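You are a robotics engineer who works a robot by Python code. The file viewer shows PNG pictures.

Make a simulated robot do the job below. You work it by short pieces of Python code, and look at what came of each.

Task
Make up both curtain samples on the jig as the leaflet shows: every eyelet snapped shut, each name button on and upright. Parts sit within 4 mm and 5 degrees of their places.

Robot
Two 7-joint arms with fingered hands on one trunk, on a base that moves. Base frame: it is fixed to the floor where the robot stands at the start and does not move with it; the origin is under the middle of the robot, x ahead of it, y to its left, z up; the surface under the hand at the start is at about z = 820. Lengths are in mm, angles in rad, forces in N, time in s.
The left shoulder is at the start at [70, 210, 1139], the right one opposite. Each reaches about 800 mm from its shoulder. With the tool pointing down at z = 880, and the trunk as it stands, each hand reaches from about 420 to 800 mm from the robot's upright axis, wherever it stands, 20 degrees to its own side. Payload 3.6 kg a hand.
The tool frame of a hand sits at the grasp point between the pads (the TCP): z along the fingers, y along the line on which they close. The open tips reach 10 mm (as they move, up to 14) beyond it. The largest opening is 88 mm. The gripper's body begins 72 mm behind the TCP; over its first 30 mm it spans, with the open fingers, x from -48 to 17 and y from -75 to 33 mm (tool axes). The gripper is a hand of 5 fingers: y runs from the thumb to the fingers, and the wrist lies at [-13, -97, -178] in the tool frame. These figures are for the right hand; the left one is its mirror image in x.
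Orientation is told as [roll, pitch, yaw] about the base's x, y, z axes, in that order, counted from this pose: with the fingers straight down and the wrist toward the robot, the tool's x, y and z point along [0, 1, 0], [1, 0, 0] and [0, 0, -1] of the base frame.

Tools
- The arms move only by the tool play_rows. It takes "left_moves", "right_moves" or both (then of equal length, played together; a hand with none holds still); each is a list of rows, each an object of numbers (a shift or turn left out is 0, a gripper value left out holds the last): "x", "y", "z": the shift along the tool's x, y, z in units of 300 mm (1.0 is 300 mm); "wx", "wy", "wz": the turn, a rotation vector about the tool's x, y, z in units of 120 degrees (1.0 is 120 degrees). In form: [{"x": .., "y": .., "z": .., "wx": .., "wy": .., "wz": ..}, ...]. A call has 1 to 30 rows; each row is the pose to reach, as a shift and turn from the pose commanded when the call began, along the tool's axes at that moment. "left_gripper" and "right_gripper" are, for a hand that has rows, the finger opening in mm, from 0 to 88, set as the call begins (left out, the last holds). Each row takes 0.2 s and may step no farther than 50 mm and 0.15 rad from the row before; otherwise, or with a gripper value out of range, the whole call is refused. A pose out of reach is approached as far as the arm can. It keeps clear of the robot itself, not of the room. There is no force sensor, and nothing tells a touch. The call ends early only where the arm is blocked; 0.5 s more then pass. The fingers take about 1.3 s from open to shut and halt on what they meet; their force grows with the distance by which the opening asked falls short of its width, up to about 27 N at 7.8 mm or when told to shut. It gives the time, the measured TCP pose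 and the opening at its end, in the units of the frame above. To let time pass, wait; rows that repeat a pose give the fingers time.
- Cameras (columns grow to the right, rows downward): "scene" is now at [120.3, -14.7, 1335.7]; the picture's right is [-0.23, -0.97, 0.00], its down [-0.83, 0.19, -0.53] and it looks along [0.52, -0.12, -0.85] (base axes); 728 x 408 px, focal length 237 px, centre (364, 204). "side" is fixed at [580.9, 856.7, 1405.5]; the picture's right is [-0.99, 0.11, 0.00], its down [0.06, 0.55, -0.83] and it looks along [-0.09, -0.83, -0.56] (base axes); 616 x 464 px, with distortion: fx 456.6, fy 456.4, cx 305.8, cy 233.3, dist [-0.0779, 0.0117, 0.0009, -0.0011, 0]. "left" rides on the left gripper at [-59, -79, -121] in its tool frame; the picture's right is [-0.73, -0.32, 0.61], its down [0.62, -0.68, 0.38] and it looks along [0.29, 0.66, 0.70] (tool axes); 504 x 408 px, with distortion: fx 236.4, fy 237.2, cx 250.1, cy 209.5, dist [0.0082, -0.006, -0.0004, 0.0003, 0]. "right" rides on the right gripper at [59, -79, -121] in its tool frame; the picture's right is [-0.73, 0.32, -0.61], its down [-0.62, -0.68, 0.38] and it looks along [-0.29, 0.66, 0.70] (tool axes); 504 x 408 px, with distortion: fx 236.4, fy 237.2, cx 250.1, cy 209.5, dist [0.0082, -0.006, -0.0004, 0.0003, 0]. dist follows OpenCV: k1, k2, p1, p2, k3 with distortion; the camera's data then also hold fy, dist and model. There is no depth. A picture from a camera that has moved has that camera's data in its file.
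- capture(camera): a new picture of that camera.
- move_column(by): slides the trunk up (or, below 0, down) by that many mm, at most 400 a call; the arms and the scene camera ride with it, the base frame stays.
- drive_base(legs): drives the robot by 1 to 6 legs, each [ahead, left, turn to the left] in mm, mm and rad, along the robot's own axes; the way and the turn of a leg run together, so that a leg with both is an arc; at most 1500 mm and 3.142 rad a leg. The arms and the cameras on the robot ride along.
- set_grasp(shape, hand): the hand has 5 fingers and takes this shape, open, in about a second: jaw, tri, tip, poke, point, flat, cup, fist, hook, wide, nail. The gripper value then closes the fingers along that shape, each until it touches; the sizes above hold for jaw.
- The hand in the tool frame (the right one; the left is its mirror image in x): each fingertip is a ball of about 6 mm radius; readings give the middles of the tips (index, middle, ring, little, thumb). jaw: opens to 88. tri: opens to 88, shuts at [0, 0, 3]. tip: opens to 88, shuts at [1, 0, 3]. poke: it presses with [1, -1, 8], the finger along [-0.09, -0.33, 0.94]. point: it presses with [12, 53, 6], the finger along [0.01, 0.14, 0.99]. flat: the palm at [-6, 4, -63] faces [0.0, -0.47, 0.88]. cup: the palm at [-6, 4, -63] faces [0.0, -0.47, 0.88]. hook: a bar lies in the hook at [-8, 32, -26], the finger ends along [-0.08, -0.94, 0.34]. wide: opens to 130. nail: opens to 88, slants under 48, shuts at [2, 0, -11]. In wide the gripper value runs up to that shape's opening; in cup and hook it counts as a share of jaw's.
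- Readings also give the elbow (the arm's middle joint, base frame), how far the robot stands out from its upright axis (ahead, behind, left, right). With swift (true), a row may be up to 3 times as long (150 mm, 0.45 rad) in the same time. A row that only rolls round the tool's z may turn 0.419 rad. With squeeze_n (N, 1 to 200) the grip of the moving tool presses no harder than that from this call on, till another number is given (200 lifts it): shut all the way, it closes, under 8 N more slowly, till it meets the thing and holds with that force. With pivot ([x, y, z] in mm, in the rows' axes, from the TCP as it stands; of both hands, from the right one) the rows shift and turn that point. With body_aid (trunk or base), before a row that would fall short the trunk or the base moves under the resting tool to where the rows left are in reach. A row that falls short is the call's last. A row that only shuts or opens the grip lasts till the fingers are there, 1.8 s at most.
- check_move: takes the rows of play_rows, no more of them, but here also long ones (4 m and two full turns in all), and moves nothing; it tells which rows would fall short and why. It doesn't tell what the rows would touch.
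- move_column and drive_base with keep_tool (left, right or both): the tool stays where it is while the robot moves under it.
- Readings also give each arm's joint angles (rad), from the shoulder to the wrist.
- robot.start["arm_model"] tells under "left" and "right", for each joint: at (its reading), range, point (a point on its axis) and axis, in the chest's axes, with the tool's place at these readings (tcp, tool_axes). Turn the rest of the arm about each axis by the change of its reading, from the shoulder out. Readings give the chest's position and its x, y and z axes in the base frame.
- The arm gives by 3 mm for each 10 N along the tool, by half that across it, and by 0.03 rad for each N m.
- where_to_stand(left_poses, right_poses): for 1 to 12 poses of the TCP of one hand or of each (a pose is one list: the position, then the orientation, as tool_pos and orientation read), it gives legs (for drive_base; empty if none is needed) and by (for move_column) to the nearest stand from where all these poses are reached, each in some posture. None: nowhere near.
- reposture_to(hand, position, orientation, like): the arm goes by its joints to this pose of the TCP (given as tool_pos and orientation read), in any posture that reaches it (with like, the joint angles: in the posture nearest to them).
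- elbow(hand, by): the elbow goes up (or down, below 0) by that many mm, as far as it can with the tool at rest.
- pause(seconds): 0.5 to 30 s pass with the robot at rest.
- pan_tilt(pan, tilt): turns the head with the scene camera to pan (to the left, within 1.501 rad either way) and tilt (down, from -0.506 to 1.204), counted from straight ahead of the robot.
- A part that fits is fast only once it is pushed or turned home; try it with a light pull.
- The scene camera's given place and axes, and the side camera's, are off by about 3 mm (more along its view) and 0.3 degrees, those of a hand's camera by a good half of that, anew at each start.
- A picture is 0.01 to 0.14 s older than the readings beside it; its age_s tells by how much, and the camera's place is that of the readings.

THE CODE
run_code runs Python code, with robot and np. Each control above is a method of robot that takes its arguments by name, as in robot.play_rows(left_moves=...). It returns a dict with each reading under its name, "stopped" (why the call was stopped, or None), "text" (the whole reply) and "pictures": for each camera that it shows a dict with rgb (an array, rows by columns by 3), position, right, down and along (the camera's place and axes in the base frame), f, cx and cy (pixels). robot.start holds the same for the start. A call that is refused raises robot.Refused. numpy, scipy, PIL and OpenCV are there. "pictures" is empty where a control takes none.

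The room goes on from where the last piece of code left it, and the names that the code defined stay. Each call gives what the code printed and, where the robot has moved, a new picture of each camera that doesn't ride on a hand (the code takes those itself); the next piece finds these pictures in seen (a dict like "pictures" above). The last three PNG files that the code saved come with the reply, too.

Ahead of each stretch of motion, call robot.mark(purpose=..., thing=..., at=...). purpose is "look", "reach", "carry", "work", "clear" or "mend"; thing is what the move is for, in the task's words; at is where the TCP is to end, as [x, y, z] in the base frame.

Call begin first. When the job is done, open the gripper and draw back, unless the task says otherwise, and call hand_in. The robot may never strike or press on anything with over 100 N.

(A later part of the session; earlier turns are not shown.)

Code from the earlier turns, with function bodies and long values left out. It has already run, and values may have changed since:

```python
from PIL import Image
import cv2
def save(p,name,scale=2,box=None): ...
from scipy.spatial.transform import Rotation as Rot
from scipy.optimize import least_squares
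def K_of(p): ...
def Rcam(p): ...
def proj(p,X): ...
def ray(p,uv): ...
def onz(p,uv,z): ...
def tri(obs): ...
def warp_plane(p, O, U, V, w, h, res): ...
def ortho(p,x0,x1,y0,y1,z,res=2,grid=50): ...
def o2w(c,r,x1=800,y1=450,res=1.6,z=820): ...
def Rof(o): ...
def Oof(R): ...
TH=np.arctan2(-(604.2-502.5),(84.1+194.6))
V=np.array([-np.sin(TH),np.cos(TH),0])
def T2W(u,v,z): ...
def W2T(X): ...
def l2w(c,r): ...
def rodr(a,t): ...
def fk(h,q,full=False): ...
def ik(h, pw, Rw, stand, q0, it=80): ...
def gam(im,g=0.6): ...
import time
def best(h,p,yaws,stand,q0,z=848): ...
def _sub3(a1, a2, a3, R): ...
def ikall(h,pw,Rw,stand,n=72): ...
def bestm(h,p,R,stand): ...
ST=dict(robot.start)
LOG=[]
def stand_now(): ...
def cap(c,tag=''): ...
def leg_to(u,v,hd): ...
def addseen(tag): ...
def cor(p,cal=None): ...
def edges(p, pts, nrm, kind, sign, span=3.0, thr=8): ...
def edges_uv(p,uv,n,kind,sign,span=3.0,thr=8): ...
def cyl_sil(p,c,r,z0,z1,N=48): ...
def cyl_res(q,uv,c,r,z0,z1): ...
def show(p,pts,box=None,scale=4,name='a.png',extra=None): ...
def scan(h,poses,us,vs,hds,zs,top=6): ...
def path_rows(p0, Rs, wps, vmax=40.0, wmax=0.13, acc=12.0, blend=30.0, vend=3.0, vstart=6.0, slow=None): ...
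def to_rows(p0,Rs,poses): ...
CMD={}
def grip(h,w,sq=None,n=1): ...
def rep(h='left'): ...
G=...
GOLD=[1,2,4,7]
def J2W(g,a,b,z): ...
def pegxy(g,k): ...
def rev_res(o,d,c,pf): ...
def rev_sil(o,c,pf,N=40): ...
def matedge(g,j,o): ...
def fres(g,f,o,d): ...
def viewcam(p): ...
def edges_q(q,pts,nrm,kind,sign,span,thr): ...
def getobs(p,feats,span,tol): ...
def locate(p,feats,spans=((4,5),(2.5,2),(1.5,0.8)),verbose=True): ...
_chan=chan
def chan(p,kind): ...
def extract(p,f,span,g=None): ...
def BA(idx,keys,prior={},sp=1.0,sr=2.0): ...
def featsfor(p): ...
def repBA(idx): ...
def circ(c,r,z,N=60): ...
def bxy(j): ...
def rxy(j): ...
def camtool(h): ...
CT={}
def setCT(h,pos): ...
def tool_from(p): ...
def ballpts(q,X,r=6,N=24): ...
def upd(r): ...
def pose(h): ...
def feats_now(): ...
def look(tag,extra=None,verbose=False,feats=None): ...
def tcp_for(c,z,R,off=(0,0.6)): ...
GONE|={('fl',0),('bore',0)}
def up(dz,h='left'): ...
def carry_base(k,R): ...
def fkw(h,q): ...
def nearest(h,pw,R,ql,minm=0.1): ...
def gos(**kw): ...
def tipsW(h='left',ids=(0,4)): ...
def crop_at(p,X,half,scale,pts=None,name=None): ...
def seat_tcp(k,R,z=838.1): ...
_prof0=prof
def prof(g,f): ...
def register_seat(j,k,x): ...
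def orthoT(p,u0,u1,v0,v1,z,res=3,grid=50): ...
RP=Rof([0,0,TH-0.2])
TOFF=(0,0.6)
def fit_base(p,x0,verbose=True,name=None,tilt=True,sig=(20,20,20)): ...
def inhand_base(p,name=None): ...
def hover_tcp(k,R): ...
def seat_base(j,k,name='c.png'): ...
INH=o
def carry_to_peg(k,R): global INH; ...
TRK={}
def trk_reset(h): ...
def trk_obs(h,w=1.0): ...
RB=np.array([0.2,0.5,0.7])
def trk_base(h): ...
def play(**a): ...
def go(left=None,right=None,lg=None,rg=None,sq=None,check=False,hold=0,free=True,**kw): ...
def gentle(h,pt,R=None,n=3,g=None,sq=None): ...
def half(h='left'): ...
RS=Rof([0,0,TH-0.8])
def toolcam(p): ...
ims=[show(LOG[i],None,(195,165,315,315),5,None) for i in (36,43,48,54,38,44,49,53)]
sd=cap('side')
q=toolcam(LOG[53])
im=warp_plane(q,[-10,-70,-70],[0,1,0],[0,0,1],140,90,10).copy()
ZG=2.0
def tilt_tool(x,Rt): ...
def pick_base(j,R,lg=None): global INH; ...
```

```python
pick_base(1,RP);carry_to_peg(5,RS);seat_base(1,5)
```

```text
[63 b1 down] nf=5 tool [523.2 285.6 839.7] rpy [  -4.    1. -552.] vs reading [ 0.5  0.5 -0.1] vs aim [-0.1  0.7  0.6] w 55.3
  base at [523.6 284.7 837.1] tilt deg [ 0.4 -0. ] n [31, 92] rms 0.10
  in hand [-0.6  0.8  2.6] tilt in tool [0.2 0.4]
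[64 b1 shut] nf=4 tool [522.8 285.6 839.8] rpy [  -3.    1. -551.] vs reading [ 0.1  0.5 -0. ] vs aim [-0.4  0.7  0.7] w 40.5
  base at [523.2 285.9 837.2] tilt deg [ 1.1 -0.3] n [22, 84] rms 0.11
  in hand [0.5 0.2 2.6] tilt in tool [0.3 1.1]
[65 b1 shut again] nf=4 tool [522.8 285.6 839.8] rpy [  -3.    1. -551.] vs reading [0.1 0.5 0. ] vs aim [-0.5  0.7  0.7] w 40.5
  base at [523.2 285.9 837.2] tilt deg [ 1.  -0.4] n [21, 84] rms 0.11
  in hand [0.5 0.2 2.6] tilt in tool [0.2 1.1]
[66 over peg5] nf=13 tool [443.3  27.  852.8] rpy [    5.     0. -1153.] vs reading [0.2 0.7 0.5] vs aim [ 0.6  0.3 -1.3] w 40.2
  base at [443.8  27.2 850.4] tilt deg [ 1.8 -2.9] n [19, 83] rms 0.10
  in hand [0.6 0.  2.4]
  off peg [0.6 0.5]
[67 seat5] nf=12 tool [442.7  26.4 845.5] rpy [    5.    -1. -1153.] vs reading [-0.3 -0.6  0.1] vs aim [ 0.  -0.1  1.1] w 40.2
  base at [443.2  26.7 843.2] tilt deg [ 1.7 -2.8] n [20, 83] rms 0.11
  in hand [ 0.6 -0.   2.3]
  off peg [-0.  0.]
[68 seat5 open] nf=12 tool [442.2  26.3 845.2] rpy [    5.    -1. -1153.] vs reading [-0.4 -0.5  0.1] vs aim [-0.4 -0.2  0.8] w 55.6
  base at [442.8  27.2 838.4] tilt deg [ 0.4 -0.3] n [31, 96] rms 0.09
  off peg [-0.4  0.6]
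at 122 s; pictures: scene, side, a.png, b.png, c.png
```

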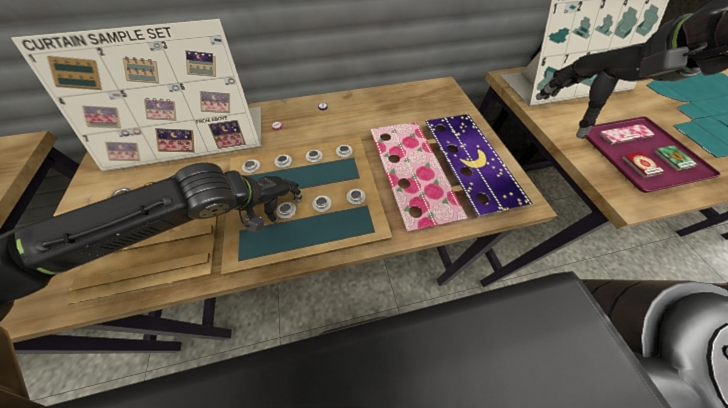

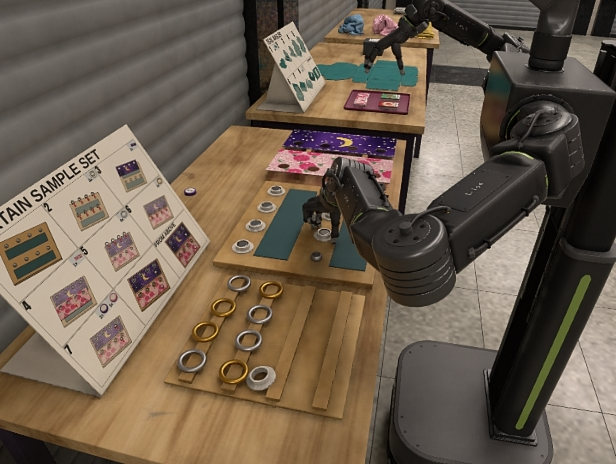

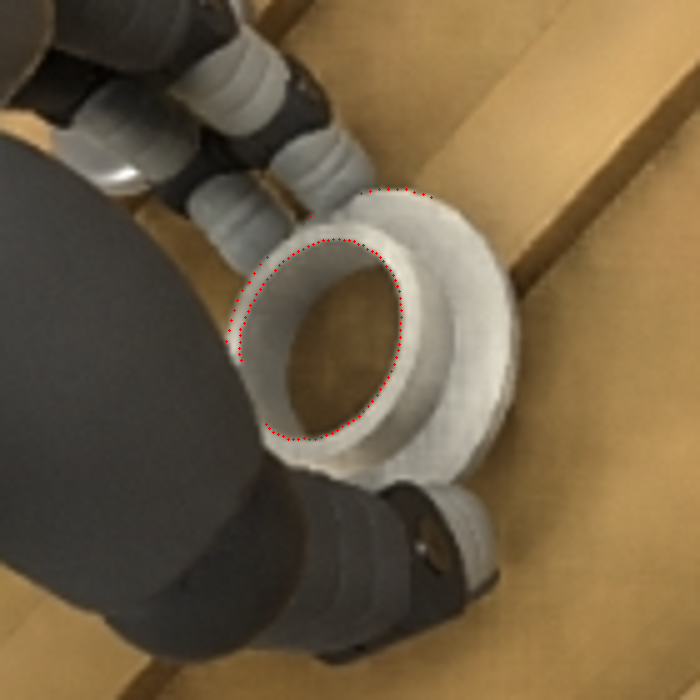

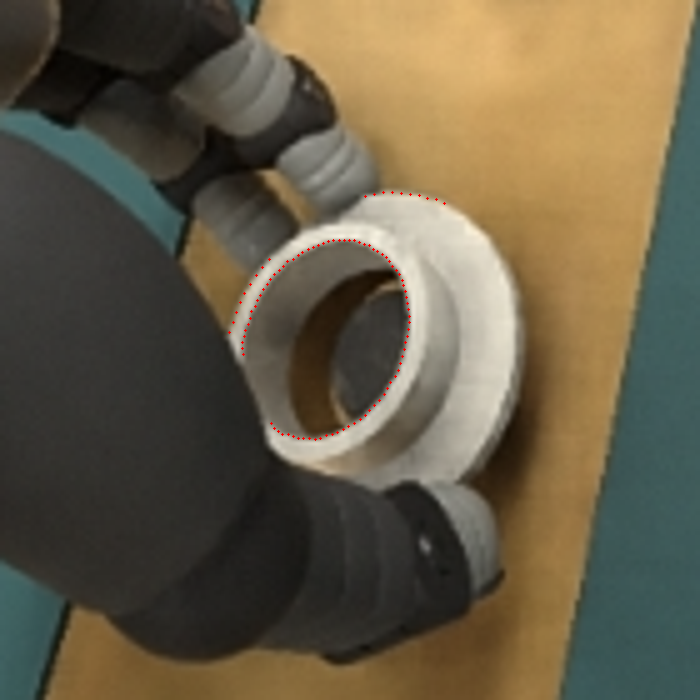

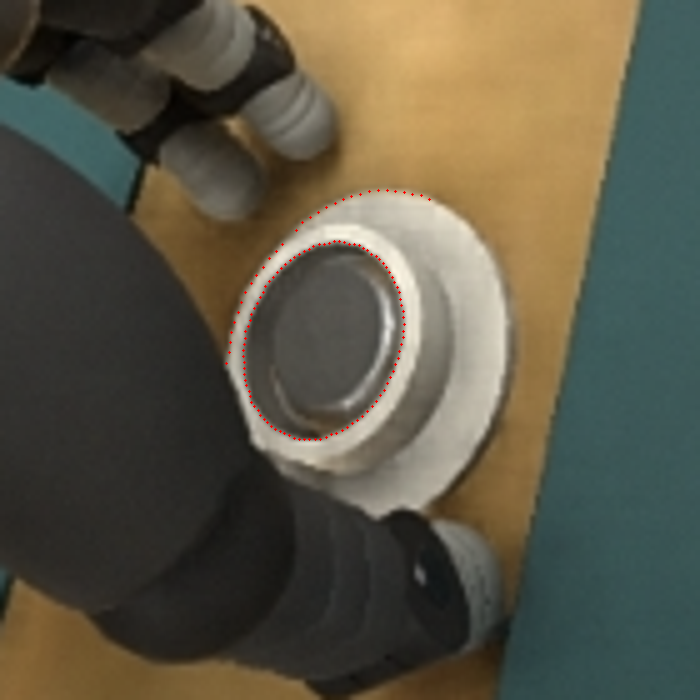

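```python
def fit_base_multi(ps,x0,sig=(20,20,20),st=0.3,names=None):
    x0=np.array(x0,float);x=x0.copy();qs=[viewcam(p) for p in ps]
    def loc(x): return Rot.from_rotvec([x[3],x[4],0]).as_matrix(),x[:3]
    PF=[np.array([[G['fr'],-G['ft']],[G['fr'],0]]),np.array([[G['bri'],G['bh']]])]
    for span,tol in ((4,4),(2.5,2),(1.5,0.8)):
        R,c=loc(x);ob=[]
        for n_,q in enumerate(qs):
            o=q['position'];ol=R.T@(o-c);sc=np.linalg.norm(ol)/q['f']/0.65
            for pf,kind,sg in ((PF[0],'white',-1),(PF[1],'lum',1)):
                pts,n=rev_sil(ol,np.zeros(2),pf,64);cs=n[:,:2]@(ol[:2]/np.linalg.norm(ol[:2]))
                if kind=='white' and q['cam']=='left' and ol[2]/np.linalg.norm(ol[:2])<3: k=cs<0.12;pts,n=pts[k],n[k]
                elif kind=='white' and q['cam']!='left': k=cs>-0.6;pts,n=pts[k],n[k]
                uv=edges_q(q,pts@R.T+c,n@R.T,kind,sg,span,10)
                if len(uv)==0: continue
                d=ray(q,uv);k=np.abs(rev_res(ol,d@R,np.zeros(2),pf))<tol*max(1,sc*0.7);ob.append((n_,o,pf,uv[k],d[k],max(1,sc)))
        def F(x):
            R,c=loc(x);r=np.concatenate([rev_res(R.T@(o-c),d@R,np.zeros(2),pf)/0.2/sc for n_,o,pf,uv,d,sc in ob])
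            r=np.sign(r)*np.sqrt(np.log1p(r*r) if span<4 else 2*(np.sqrt(1+r*r)-1))*0.4
            return np.r_[r,(x[3:]-x0[3:])/st,(x[:3]-x0[:3])/sig]
        s=least_squares(F,x);x=s.x
    print('  base at',x[:3],'T',W2T(x[:3]),'tilt about u,v deg',np.degrees(W2T([x[3],x[4],0])[:2]),'n',[len(o_[3]) for o_ in ob],'rms %.2f'%(np.std(s.fun[:-5])*0.5))
    for n_,nm in enumerate(names or []): crop_at(ps[n_],x[:3],70 if ps[n_]['cam']=='left' else 25,5 if ps[n_]['cam']=='left' else 14,np.vstack([o_[3] for o_ in ob if o_[0]==n_]),nm)
    return x
sd=cap('side');sd['fix']=LOG[1]['fix'];SD=sd
c0=onz(viewcam(sd),(260.7,378.3),832.5)[0];print(W2T(c0))
xt=fit_base_multi([sd],np.r_[c0,(V*0.26)[:2]],sig=(5,5,1),names=['a.png'])
for yw in (-1.2,-1.4,-1.57):
    R=Rot.from_rotvec([xt[3],xt[4],0]).as_matrix()@Rof([0,0,TH+yw]);Q,mg,EL=ikall('left',xt[:3],R,stand_now());k=Q[:,4]>0
    print(yw,mg[k].max() if k.any() else None,Q[k][mg[k].argmax()] if k.any() else None)
print(ST['left_joint angles'])
save(orthoT(LOG[57],330,520,480,650,824,4),'b.png',1)
```

```text
[424.2 579.  832.5]
  base at [597.3 396.1 832.6] T [425.3 576.9 832.6] tilt about u,v deg [ 0.8 12.3] n [42, 64] rms 0.10
-1.2 0.06266109529275843 [ 1.7  1.1 -2.4  0.8  2.7 -1.4 -1.7]
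-1.4 None None
-1.57 None None
[1.166, 0.941, -1.487, 2.178, 0.915, -0.929, 0.543]
at 122 s; pictures: a.png, b.png
```

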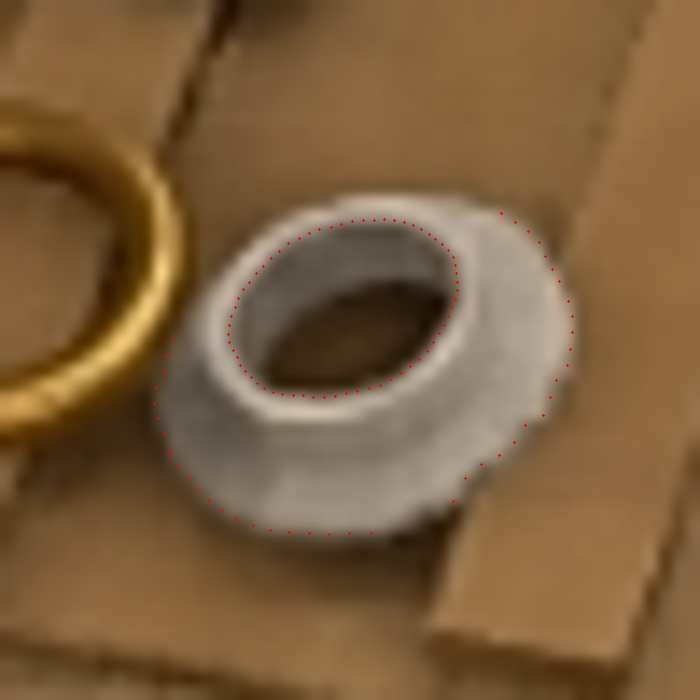

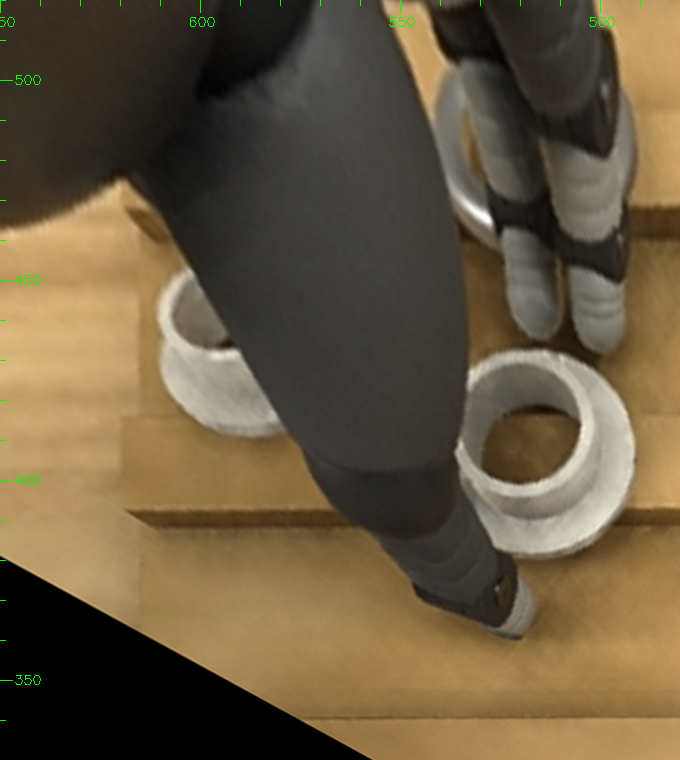

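```python
Rb=Rot.from_rotvec([xt[3],xt[4],0]).as_matrix()
for yw in (1.2,1.4,1.57):
    R=Rb@Rof([0,0,TH+yw]);Q,mg,EL=ikall('left',xt[:3],R,stand_now());k=Q[:,4]>0
    print(yw,mg[k].max() if k.any() else None,Q[k][mg[k].argmax()] if k.any() else None)
for yw in (1.35,1.5):
    R=Rb@Rof([0,0,TH+yw]);tgt=xt[:3]-R@np.array([0,0.6,2.3]);half();p0,R0_=pose('left')
    print(go(left=[(np.r_[p0[:2],885],R0_),(tgt-R[:,2]*55,R),(tgt,R)],check=True,blend=20,vmax=45,wmax=0.145)['text'])
```

```text
1.2 0.21091234973751494 [-0.9  2.3  0.1  1.7  1.4 -0.9  1.9]
1.4 0.24244671446344995 [ 1.8 -0.2  2.3  1.6  0.6  0.4 -2.5]
1.57 0.25035348274094865 [ 1.8 -0.2  2.3  1.5  0.4  0.5 -2.2]
every row is in reach
left fingertips at the last pose, as now bent (base frame): [[621.0, 422.0, 828.0], [608.0, 429.0, 832.0], [585.0, 398.0, 884.0], [578.0, 402.0, 892.0], [577.0, 367.0, 833.0]]
left hand would fall short: row 20, 21, 22 (row 20: joint 3, 6 at its end (1 is at the shoulder); short by 20.0 mm and 0.122 rad; another posture of the arm reaches the last pose; with body_aid the robot looks for a place from which the rows are in reach)
left fingertips at the last pose, as now bent (base frame): [[617.0, 425.0, 829.0], [603.0, 430.0, 833.0], [585.0, 394.0, 884.0], [577.0, 398.0, 892.0], [581.0, 364.0, 832.0]]
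at 122 s; pictures: scene, side
```

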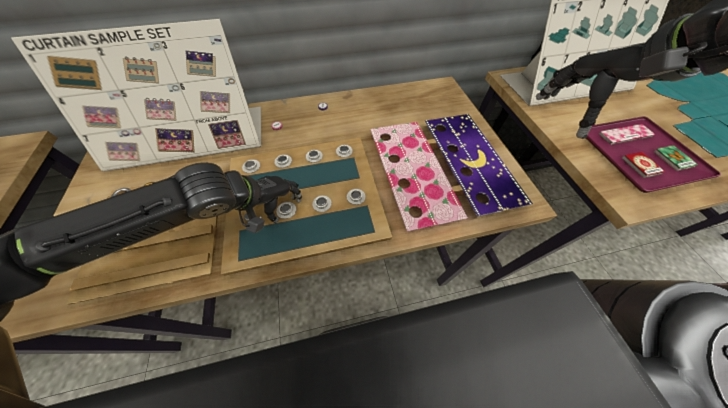

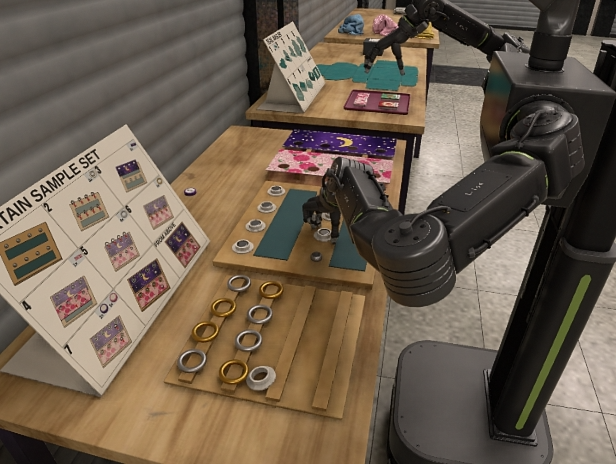

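```python
RG=Rb@Rof([0,0,TH-1.4])
def bestB(pw,R,stand):
    Q,mg,EL=ikall('left',pw,R,stand);k=(Q[:,4]>0)&(Q[:,0]>0.3)&(Q[:,2]<0)
    return round(float(mg[k].max()),2) if k.any() else -1
for u,v,hd in [(-30,200,0),(20,160,0),(20,200,0),(60,160,0),(60,220,0),(20,260,0),(40,150,-0.2),(40,220,-0.2)]:
    w=T2W(u,v,0);sn=(w[0],w[1],TH+hd,1140)
    print(u,v,hd,bestB(xt[:3],RG,sn),bestB(xt[:3]-RG[:,2]*60,RG,sn),[bestB(np.r_[pegxy(G,4),850],Rof([0,0,TH+y]),sn) for y in(-0.8,-1.1,-1.4)],bestB(np.r_[pegxy(G,5),890],RS,sn))
```

```text
-30 200 0 0.24 0.15 [0.37, 0.46, 0.57] 0.44
20 160 0 0.19 0.09 [0.17, 0.25, 0.36] 0.2
20 200 0 0.26 0.15 [0.19, 0.27, 0.37] 0.27
60 160 0 0.2 0.09 [0.03, 0.11, 0.21] 0.07
60 220 0 0.31 0.19 [0.08, 0.15, 0.24] 0.19
20 260 0 0.36 0.27 [0.27, 0.34, 0.43] 0.4
40 150 -0.2 0.22 0.14 [-1, 0.05, 0.14] -1
40 220 -0.2 0.38 0.25 [0.0, 0.07, 0.16] 0.09
at 122 s; pictures: none, as the robot has not moved
```

```python
def chestT():
    a=np.array(ST['chest axes']);return np.array(ST['chest position'],float),np.arctan2(a[0][1],a[0][0])
def moved(fn):
    c0,h0=chestT();r=upd(fn());c1,h1=chestT();Rd=rodr([0,0,1],h1-h0)
    tf=lambda P:(Rd@(P[0]-c0)+c1,Rd@P[1])
    for h in TRK:
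        TRK[h]['C']=tf(TRK[h]['C']);TRK[h]['obs']=[(tf(c),tf(m),w*0.5) for c,m,w in TRK[h]['obs'][-8:]];trk_obs(h)
    for h in CMD: CMD[h]=tf(CMD[h])
    print('stand',W2T(np.r_[ST['robot x, y, heading'][:2],0]),h1-TH,c1[2]);return r
def drive(u,v,hd,**kw): return moved(lambda:robot.drive_base(legs=[leg_to(u,v,TH+hd)],**kw))
tgt=xt[:3]-RG@np.array([0,0.6,2.3]);hov=tgt-RG[:,2]*60
robot.mark(purpose='mend',thing='eyelet base that slipped between the rails',at=tgt.tolist())
half();p0,R0_=pose('left');cur=W2T(np.r_[ST['robot x, y, heading'][:2],0]);sh=T2W(-10-cur[0],240-cur[1],0)
gos(left=[(np.r_[p0[:2],893],R0_),(hov-sh,RG)],blend=25,vmax=45,acc=9,vend=4,vstart=5)
drive(-10,240,0);rep()
p=look('tilted above');xt2=fit_base_multi([p,SD],xt,names=['a.png']);show(p,np.vstack([o_[1] for o_ in p['ob']]),None,2.5,'b.png')
```

```text
stand [ -9.8 242.    0. ] -0.0031999869740893527 1135.7
left t=127.3 pos [611.  386.4 892.5] T [441.5 572.4 892.5] ori [-0.211, 0.049, -1.768] w 55.1 tips [[-6.9, 33.9, 3.0], [7.2, 34.6, 3.4], [0.0, -34.9, 1.8]] err [-1.2  1.4 -1.8]
[70 tilted above] nf=23 tool [613.3 388.3 893.9] rpy [ -211.    50. -1768.] vs reading [2.3 1.9 1.4] vs aim [ 1.   3.3 -0.4] w 55.1
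  base at [597.3 398.3 835.3] T [424.6 578.9 835.3] tilt about u,v deg [ 0.4 12.2] n [34, 64, 46, 64] rms 0.11
at 127 s; pictures: scene, side, a.png, b.png
```

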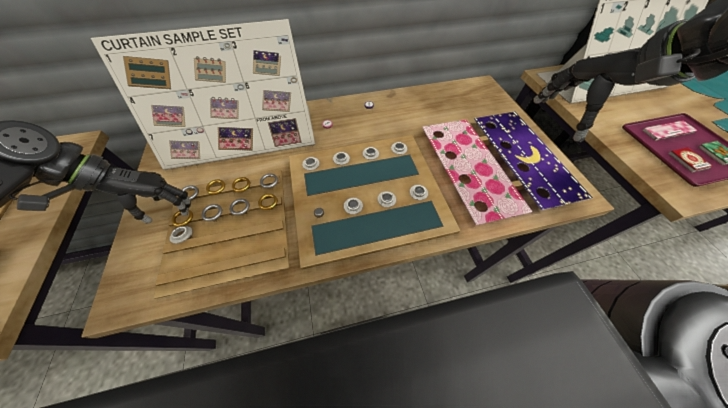

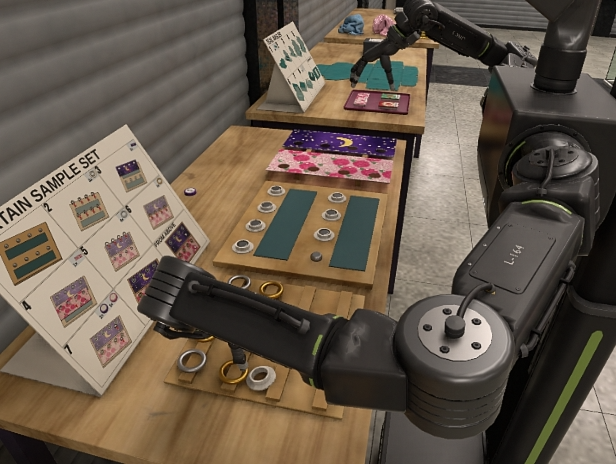

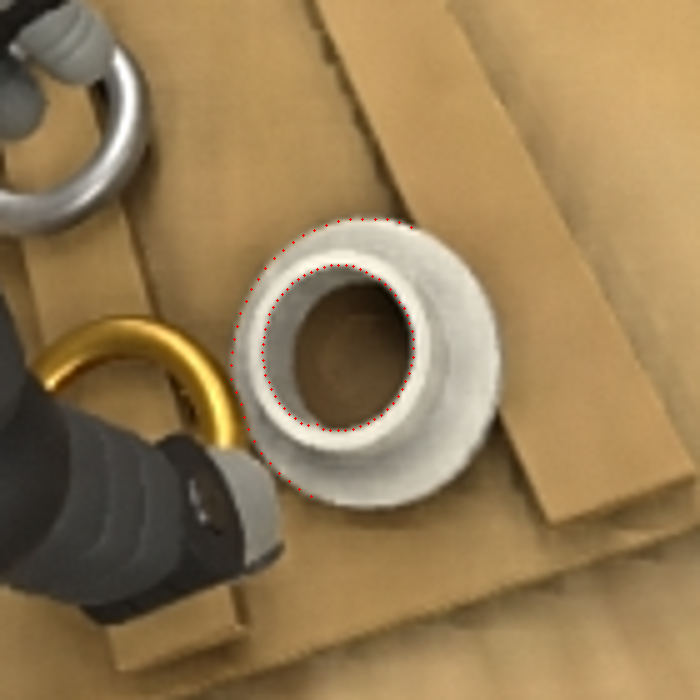

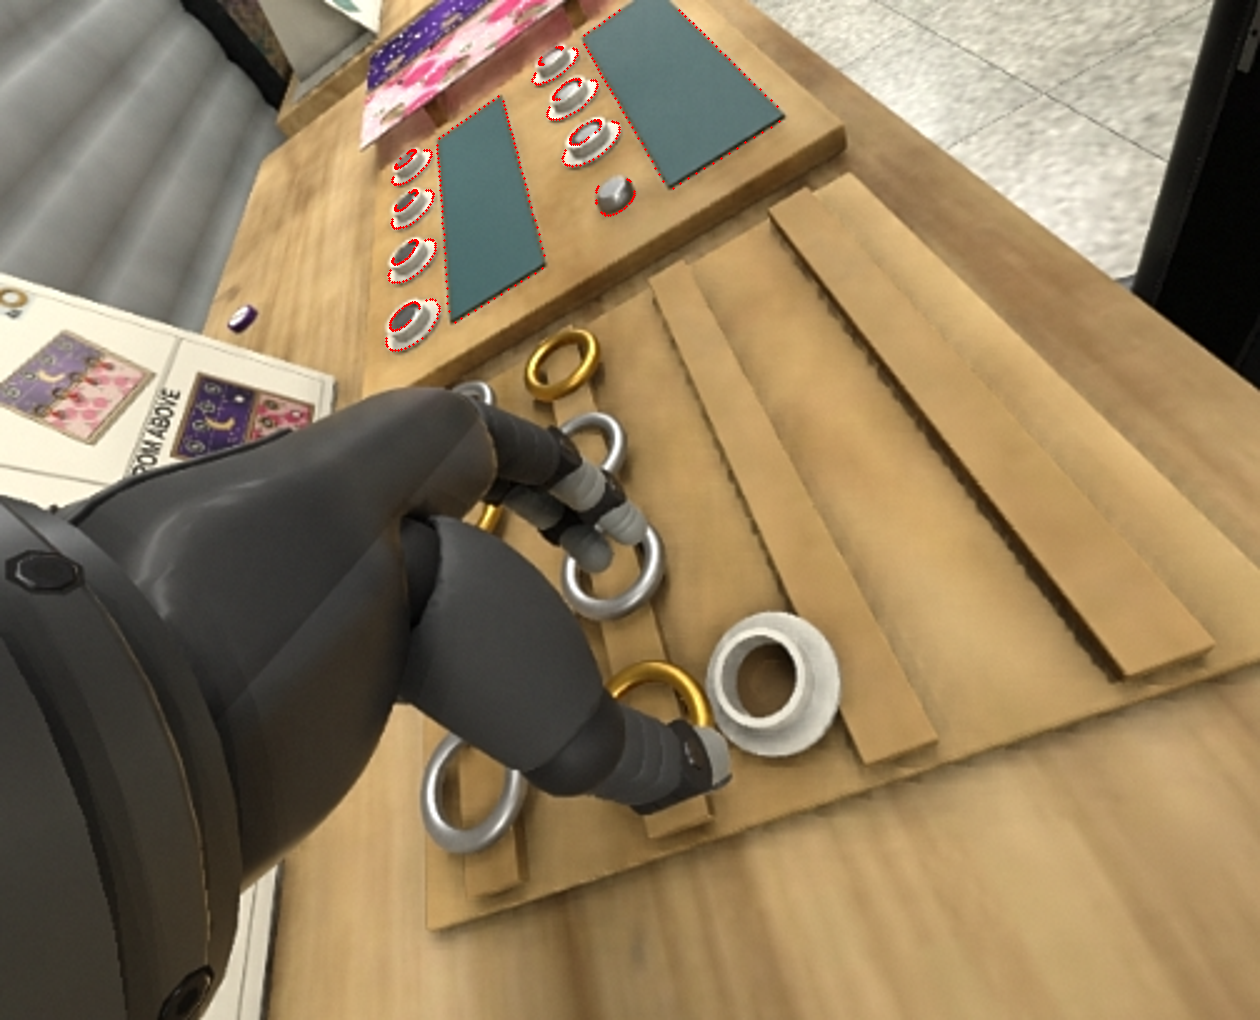

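```python
old=[(504.49,220.91),(523.79,284.63),(549.33,345.16),(573.75,405.82),(441.34,237.53),(453.71,310.68),(485.02,372.99),(508.6,438.33)]
for j in range(8): G['bx%d'%(j+8)],G['by%d'%(j+8)]=old[j]
G['zs']=838.0;G['zf']=837.0;G['zr']=837.5;G['rR']=19.5;G['rt']=3.5
def prof(g,f):
    k,j=f
    if k=='peg': return _prof0(g,f)
    if k in('fl','bore'):
        c=np.array([g['bx%d'%j],g['by%d'%j]]);z=g['zf'] if j>=8 else g['zs']
        return (c,np.array([[g['fr'],z-g['ft']],[g['fr'],z]])) if k=='fl' else (c,np.array([[g['bri'],z+g['bh']]]))
    if k=='ring': return _prof0(g,f)
    if k=='rin':
        a=np.linspace(-1.4,1.4,15);return np.array([g['rx%d'%j],g['ry%d'%j]]),np.c_[g['rR']-g['rt']*np.cos(a),g['zr']+g['rt']*np.sin(a)]
def rin_res(o,d,c,pf):
    t=(pf[:,1][None,:]-o[2])/d[:,2:3];X=o[:2]+t[...,None]*d[:,None,:2]-c
    return (np.linalg.norm(X,axis=2)-pf[:,0]).max(1)
def rin_sil(o,c,pf,N=40):
    a=np.linspace(0,2*np.pi,N,endpoint=False);n=np.c_[np.cos(a),np.sin(a),0*a]
    sl=((np.array(c)-o[:2])@n[:,:2].T+pf[7,0])/(o[2]-pf[:,1].mean())
    k=(pf[:,0][None,:]+sl[:,None]*pf[:,1][None,:]).argmin(1)
    return np.c_[np.array(c)+pf[k,0][:,None]*n[:,:2],pf[k,1]],n
def fres(g,f,o,d):
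    if f[0]=='mat':
        A,Bq,n=matedge(g,f[1],o);N=np.cross(A-o,Bq-o);N/=np.linalg.norm(N);return d@N*236
    c,pf=prof(g,f);dist=np.linalg.norm(np.r_[c,pf[0,1]]-o)
    return (rin_res if f[0]=='rin' else rev_res)(o,d,c,pf)*236/dist*np.sqrt(np.abs(d[:,2]))
def chan(p,kind):
    key='_ch_'+kind
    if key not in p:
        a=p['rgb'].astype(float)
        if kind=='rb': v=a[...,0]-a[...,2]
        elif kind=='gold': v=a[...,2]-0.33*a[...,0]
        elif kind=='silv': v=0.6*a[...,0]-a[...,2]
        else: v=_chan(p,kind)
        return v
    return p[key]
def extract(p,f,span,g=None):
    g=g or G;q=viewcam(p);o=q['position']
    if f[0]=='mat':
        A,Bq,n=matedge(g,f[1],o);t=np.linspace(0.04,0.96,30 if f[1]%2==0 else 14)[:,None];return edges_q(q,A+(Bq-A)*t,np.tile(n,(len(t),1)),'red',1,span,15)
    c,pf=prof(g,f);m=proj(q,np.r_[c,pf[0,1]])[0];H,W=p['rgb'].shape[:2]
    if not(-30<m[0]<W+30 and -30<m[1]<H+30): return np.zeros((0,2))
    pts,n=(rin_sil if f[0]=='rin' else rev_sil)(o,c,pf);cs=n[:,:2]@((o[:2]-c)/np.linalg.norm(c-o[:2]));el=(o[2]-pf[0,1])/np.linalg.norm(o[:2]-c)
    if f[0]=='peg': return edges_q(q,pts,n,'red',1,span,10)
    if f[0]=='fl':
        k=np.ones(len(cs),bool)
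        if el<1.1: k&=cs>-0.6
        if el<3: k&=cs<0.3
        return edges_q(q,pts[k],n[k],'white',-1,span,15)
    if f[0]=='bore': return edges_q(q,pts,n,'lum',1,span,15)
    if f[0]=='ring': return edges_q(q,pts,n,'gold' if f[1] in GOLD else 'rb',1,span,4)
    if f[0]=='rin': return edges_q(q,pts,n,'gold' if f[1] in GOLD else 'rb',-1,span,4)
RINGF=[(k,j) for k in('ring','rin') for j in range(8)]
MATF=[('mat',j) for j in range(8)]
picked={0:13,7:30,6:36,5:43,4:48,3:54,2:58,1:64};seated={0:29,7:33,6:40,5:46,4:51,2:62,1:68};pegcov={0:27,3:32,2:38,1:44,7:49,6:55,5:66}
def feats_at(i):
    f=list(MATF)+[('peg',k) for k in range(8) if i<pegcov.get(k,999)]
    for j in range(8):
        if i<picked[j]: f+=[('fl',j+8),('bore',j+8)]
        if i>=seated.get(j,999): f+=[('fl',j),('bore',j)]
    f+=RINGF
    if LOG[i]['cam']=='scene': f=[x for x in f if x[0] in('mat','peg','fl')]
    return f
def getobs(p,feats,span,tol):
    q=viewcam(p);out=[];Rq=Rcam(q)
    for f in feats:
        uv=extract(p,f,span)
        if len(uv)<7: continue
        d=ray(q,uv);r=fres(G,f,q['position'],d);k=np.abs(r)*p['f']/236<tol
        if k.sum()>=(7 if f[0] in('mat','fl') else 16): out.append((f,uv[k],d[k]@Rq.T))
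    return out
for i in (57,70,47): LOG[i]['ob']=getobs(LOG[i],feats_at(i),2.5,2)
show(LOG[57],np.vstack([o_[1] for o_ in LOG[57]['ob']]),(100,0,400,200),5,'a.png')
show(LOG[70],np.vstack([o_[1] for o_ in LOG[70]['ob']]),(140,100,340,360),5,'b.png')
print([(i,p['tag']) for i,p in enumerate(LOG) if p['cam']!='left'])
```

```text
[(0, 'start'), (1, 'start'), (3, 'start'), (5, 's1'), (6, 's1'), (7, 's1'), (9, 'park'), (10, 'b0 above'), (11, 'b0 above'), (15, 'dropped'), (16, 'dropped'), (19, ''), (20, ''), (22, ''), (23, ''), (56, ''), (69, '')]
at 127 s; pictures: a.png, b.png
```

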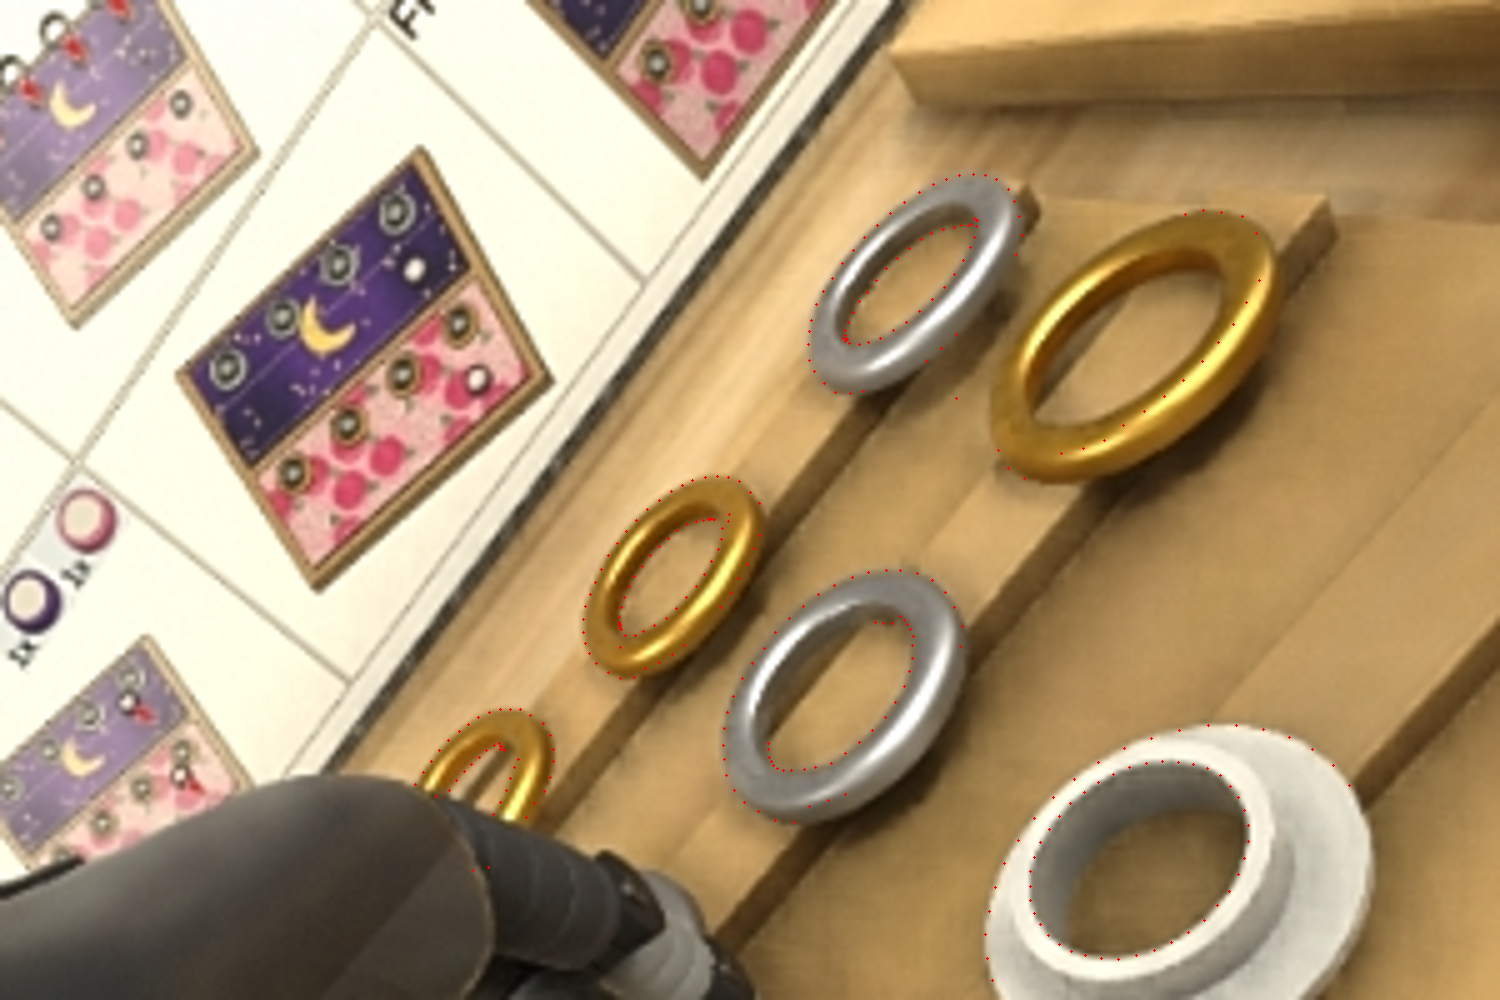

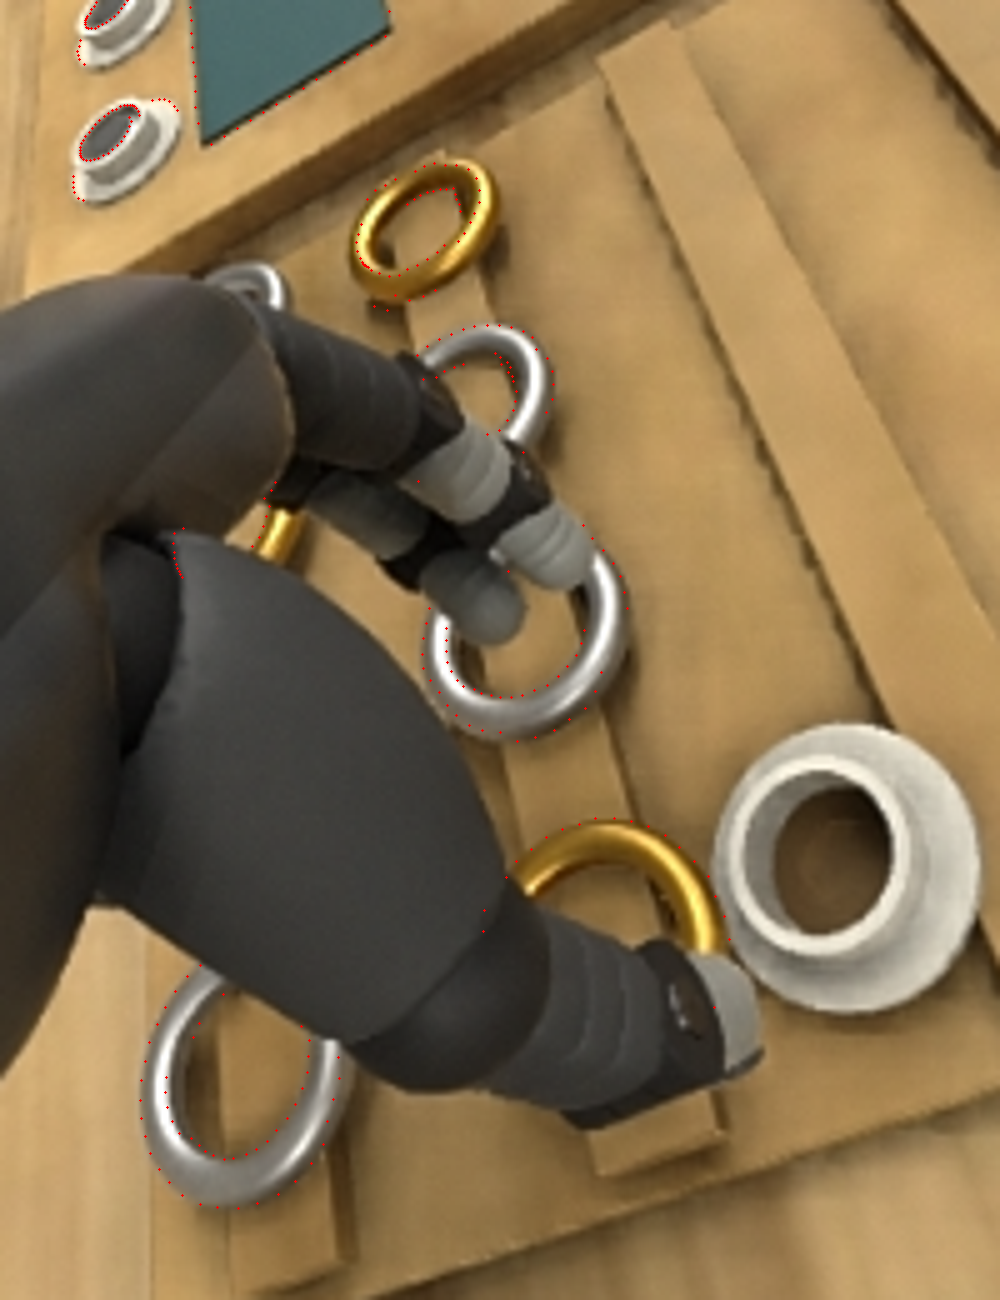

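```python
HM=np.zeros((408,504),np.uint8)
cv2.fillPoly(HM,[np.array([(0,193),(60,172),(165,150),(197,156),(232,178),(262,205),(262,222),(245,238),(232,240),(245,272),(292,287),(308,315),(300,340),(260,345),(200,322),(165,288),(98,357),(98,408),(0,408)])],1)
_extract=extract
def extract(p,f,span,g=None):
    uv=_extract(p,f,span,g)
    if p['cam']=='left' and len(uv): uv=uv[HM[np.clip(uv[:,1].astype(int),0,407),np.clip(uv[:,0].astype(int),0,503)]==0]
    return uv
G['rx4'],G['ry4']=T2W(468.5,380.3,0)[:2]
sc=cap('scene','s2');locate(sc,[f for f in feats_at(len(LOG)-1)]);iS=len(LOG)-1
idx=[0,1,2,4,8,10,12,14,17,18,27,30,34,38,41,44,47,49,52,57,60,63,66,69,70,iS]
keys=[k for k in G if k not in('bx3','by3')]
PRI={'pitch':(85,0.1),'pch':(4,1),'mt':(2,0.5),'ft':(2,1),'rt':(3.5,0.5),'zs':(838,2)}
for k in keys:
    if k[:2] in('bx','by','rx','ry'): PRI[k]=(G[k],3)
t=time.time()
for span,tol in ((2.5,2),(1.5,0.8)):
    for i in idx: LOG[i]['ob']=getobs(LOG[i],feats_at(i),span,tol)
    s=BA(idx,keys,PRI,sp=0.7,sr=1.0);print(s.cost,time.time()-t)
repBA(idx)
```

```text
scene s2 feats 16 dx [-0.3 -0.2  0.1  0.4  0.9 -0.7] rms px 0.13
1234.9218230818847 28.61756443977356
577.6228093952651 50.00734806060791
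{'ju': 567.25, 'jv': 135.43, 'jth': -0.3447, 'pitch': 85.05, 'row': 160.25, 'zj': 836.16, 'mt': 2.04, 'm0': -30.02, 'm1': -104.03, 'mw': 149.96, 'pr': 12.26, 'ph': 9.23, 'ptr': 9.64, 'pch': 3.52, 'zf': 837.75, 'fr': 23.01, 'ft': 0.61, 'bh': 7.95, 'bri': 12.81, 'zr': 837.52, 'rR': 19.13, 'rt': 3.73, 'bx0': 622.75, 'by0': 52.33, 'rx0': 630.65, 'ry0': 171.14, 'bx1': 443.3, 'by1': 27.32, 'rx1': 658.59, 'ry1': 236.11, 'bx2': 413.82, 'by2': -52.81, 'rx2': 687.33, 'ry2': 292.92, 'bx3': 573.75, 'by3': 405.82, 'rx3': 704.57, 'ry3': 355.18, 'bx4': 385.97, 'by4': -133.34, 'rx4': 570.21, 'ry4': 197.68, 'bx5': 593.63, 'by5': -27.37, 'rx5': 593.77, 'ry5': 261.09, 'bx6': 564.44, 'by6': -107.06, 'rx6': 614.23, 'ry6': 321.49, 'bx7': 536.08, 'by7': -187.21, 'rx7': 637.95, 'ry7': 384.05, 'bx8': 504.13, 'by8': 221.39, 'bx9': 523.4, 'by9': 285.23, 'bx10': 548.85, 'by10': 345.77, 'bx11': 573.31, 'by11': 406.5, 'bx12': 440.91, 'by12': 238.0, 'bx13': 453.25, 'by13': 311.24, 'bx14': 484.53, 'by14': 373.54, 'bx15': 508.08, 'by15': 438.94, 'zs': 838.59}
{'scene': array([-0.3,  1.3, -3.8,  1.7, -3.8,  2.7]), 'side': array([-0.2,  0.8, -0.2,  1.6, -3.2, -0.7]), 'left': array([ 0.7,  1.4, -1.1,  3.3, -0. , -0.6]), 'right': array([ 0.,  0., -0., -0.,  0., -0.])}
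0 scene start [ 0.1 -0.1  0.  -0.1 -0.3  0.3] 0.16 24
1 side start [-0. -0.  0. -0. -0. -0.] 0.14 47
2 left start [ 0.3 -0.1 -0.5  0.4 -0.3  0.7] 0.34 34
4 left s1 [-0.2  1.1  0.4  0.  -0.6 -0.5] 0.33 35
8 left b0 above [ 0.4  0.3 -0.7 -0.1  0.1  1. ] 0.33 24
10 scene b0 above [-0.1  0.   0.1  0.  -0.   0.1] 0.14 23
12 left b0 down [ 0.1  1.2  0.5 -0.3  1.1 -1.3] 0.27 16
14 left over peg3 [-0.6  0.5  1.   0.   0.2 -0.2] 0.23 9
17 left nail above [-0.2  0.1 -1.  -0.3 -0.2 -1.2] 0.31 16
18 left nail near [ 0.5 -0.1 -1.7  0.6  0.2 -0.4] 0.29 11
27 left over peg0 [ 0.8 -1.2 -0.1 -0.2  0.4  0.6] 0.27 4
30 left b7 down [ 0.7 -1.1  1.3  0.6 -1.2 -0.5] 0.44 20
34 left b6 above [-1.  -0.9 -0.5  0.5 -0.2 -0. ] 0.35 21
38 left over peg2 [ 0.8  0.3 -0.9  0.2  0.1 -0.4] 0.25 6
41 left b5 down [-0.7  0.3  1.2 -0.2 -0.   0.2] 0.41 14
44 left over peg1 [-0.1 -0.9  0.7 -0.5  0.2  1. ] 0.26 7
47 left b4 down [-0.3  0.8 -0.3  0.5 -0.2  0.5] 0.29 14
49 left over peg7 [ 0.6  0.3  0.1  0.2  0.2 -0. ] 0.25 3
52 left b3 down [-0.3  0.2 -0.1  0.2  0.1  0.8] 0.36 14
57 left b2 down [ 0.2 -0.8  0.5 -0.4  0.5 -0.8] 0.41 12
60 left over peg6 [-0.5 -0.2  0.9 -0.3  0.   0.7] 0.25 8
63 left b1 down [ 0.3 -1.1 -0.7  0.3  0.   0.3] 0.38 8
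66 left over peg5 [-0.5  0.6  0.2  0.1 -0.4  0. ] 0.27 13
69 side  [ 0.  0. -0.  0.  0.  0.] 0.17 33
70 left tilted above [ 0.4  0.2  0.3 -0.8 -0.1 -0.6] 0.38 27
71 scene s2 [-0.   0.2 -0.   0.2  0.1 -0.3] 0.14 16
at 127 s; pictures: none, as the robot has not moved
```

```python
d_=np.array([tool_from(LOG[i])[0]-LOG[i]['st']['left_tool_pos'] for i in idx if LOG[i]['cam']=='left']);RBn=d_.mean(0);print(RBn,d_.std(0))
for h in TRK: TRK[h]['obs']=[(c,(m[0]+RBn-RB,m[1]),w) for c,m,w in TRK[h]['obs']]
RB=RBn
for p_ in LOG:
    if p_['cam']=='side': p_['fix']=LOG[1]['fix']
FEAT=set(feats_at(len(LOG)-1))
def feats_now(): return sorted(FEAT)
p=look('tilted above');xt2=fit_base_multi([p,SD],xt+[0,0,1.5,0,0],names=['a.png']);xt3=fit_base_multi([p],xt2)
print([W2T(np.r_[rxy(j),0])[:2] for j in range(8)])
```

```text
[-0.1  0.9  2. ] [0.7 0.7 0.6]
[72 tilted above] nf=16 tool [612.5 388.7 895.1] rpy [ -209.    50. -1767.] vs reading [1.5 2.3 2.6] vs aim [0.3 3.7 0.8] w 55.1
  base at [596.7 398.2 835.3] T [424.1 578.6 835.3] tilt about u,v deg [ 0.1 11.9] n [34, 64, 43, 64] rms 0.10
  base at [596.7 398.  835. ] T [424.1 578.5 835. ] tilt about u,v deg [-0.2 11.6] n [34, 64] rms 0.09
[array([533.8, 377. ]), array([537.8, 447.6]), array([545.3, 510.8]), array([540.1, 575.2]), array([467.9, 381.2]), array([468.3, 448.8]), array([466.8, 512.6]), array([467.6, 579.5])]
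at 127 s; pictures: a.png
```

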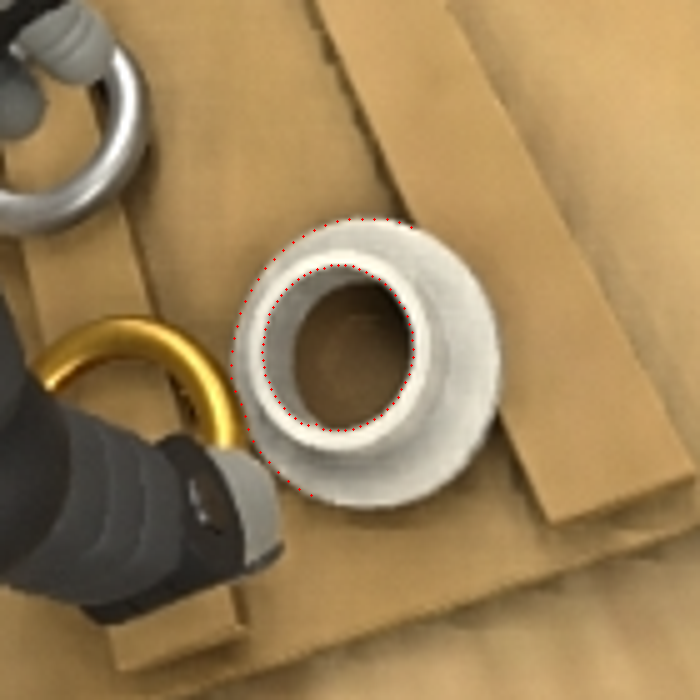

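```python
xt=np.r_[596.7,398.1,834.7,(xt2[3:]+xt3[3:])/2];Rb=Rot.from_rotvec([xt[3],xt[4],0]).as_matrix();RG=Rb@Rof([0,0,TH-1.42])
TRK['left']['obs']=[(c,m,w*0.4) for c,m,w in TRK['left']['obs']];trk_obs('left',1.5)
tgt=xt[:3]-RG@np.array([0,0.6,2.2])
gos(left=[(tgt-RG[:,2]*30,RG),(tgt,RG)],vmax=20,acc=5,vend=2,vstart=4,blend=12)
def meas_t(tag,name=None):
    p=look(tag);x=fit_base_multi([p],xt,sig=(3,3,0.4),st=0.05,names=[name] if name else None);pt,Rt=pose('left');o=Rt.T@(x[:3]-pt)
    nb=Rot.from_rotvec([x[3],x[4],0]).as_matrix()[:,2];tt=np.degrees(Rt.T@np.cross(-Rt[:,2],nb))[:2];print('  in hand',o,'tilt in tool',tt);return pt,Rt,o,tt
pt,Rt,o,tt=meas_t('tilted down','a.png')
```

```text
[73 tilted down] nf=14 tool [597.8 397.9 840. ] rpy [ -199.    26. -1775.] vs reading [1.2 2.1 3. ] vs aim [ 0.5 -0.7  3.1] w 55.1
  base at [596.8 398.3 834.8] T [424.1 578.7 834.8] tilt about u,v deg [-0.2 11.1] n [22, 64] rms 0.10
  in hand [-0.  -0.1  5.3] tilt in tool [0.  0.4]
at 129 s; pictures: scene, side, a.png
```

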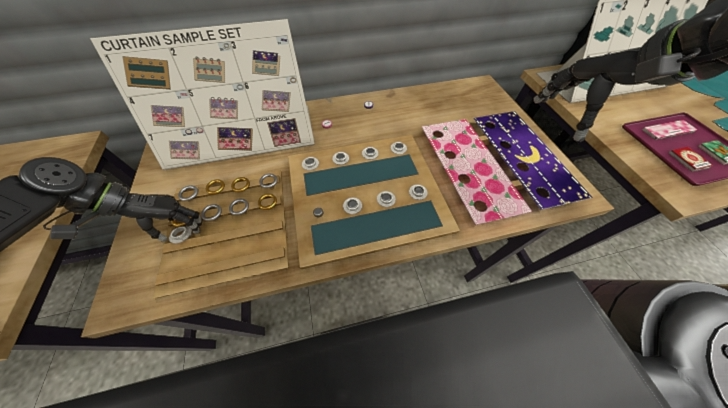

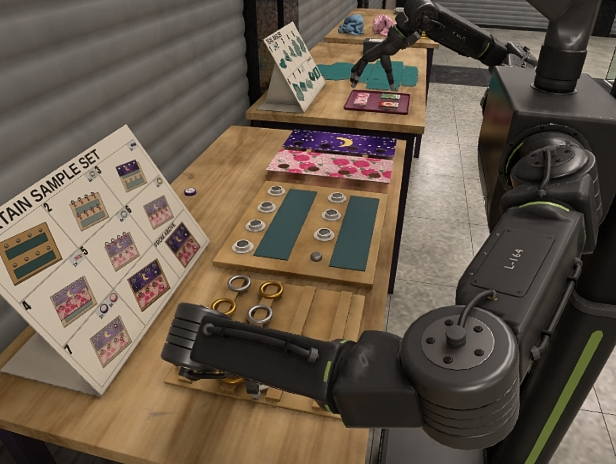

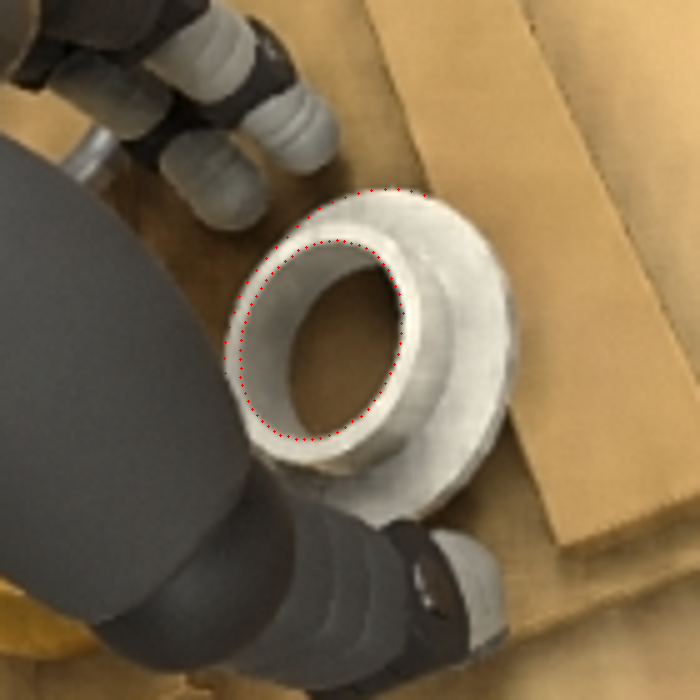

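```python
gentle('left',pt+Rt@(o-[0,0.6,2.0]),n=2)
pt,Rt,o,tt=meas_t('tilted down2')
if 1.5<o[2]<2.9:
    grip('left',38.5,sq=3);pt,Rt,o,tt=meas_t('tilted shut','a.png');pt,Rt,o,tt=meas_t('tilted shut again')
```

```text
[74 tilted down2] nf=15 tool [597.4 397.2 840.1] rpy [ -195.    17. -1775.] vs reading [1.1 1.7 2.9] vs aim [ 0.1 -1.5  3.3] w 54.8
  base at [596.8 398.  834.7] T [424.2 578.5 834.7] tilt about u,v deg [-0.1 11. ] n [21, 64] rms 0.09
  in hand [ 0.3 -0.5  5.4] tilt in tool [0.5 0.3]
at 130 s; pictures: scene, side
```

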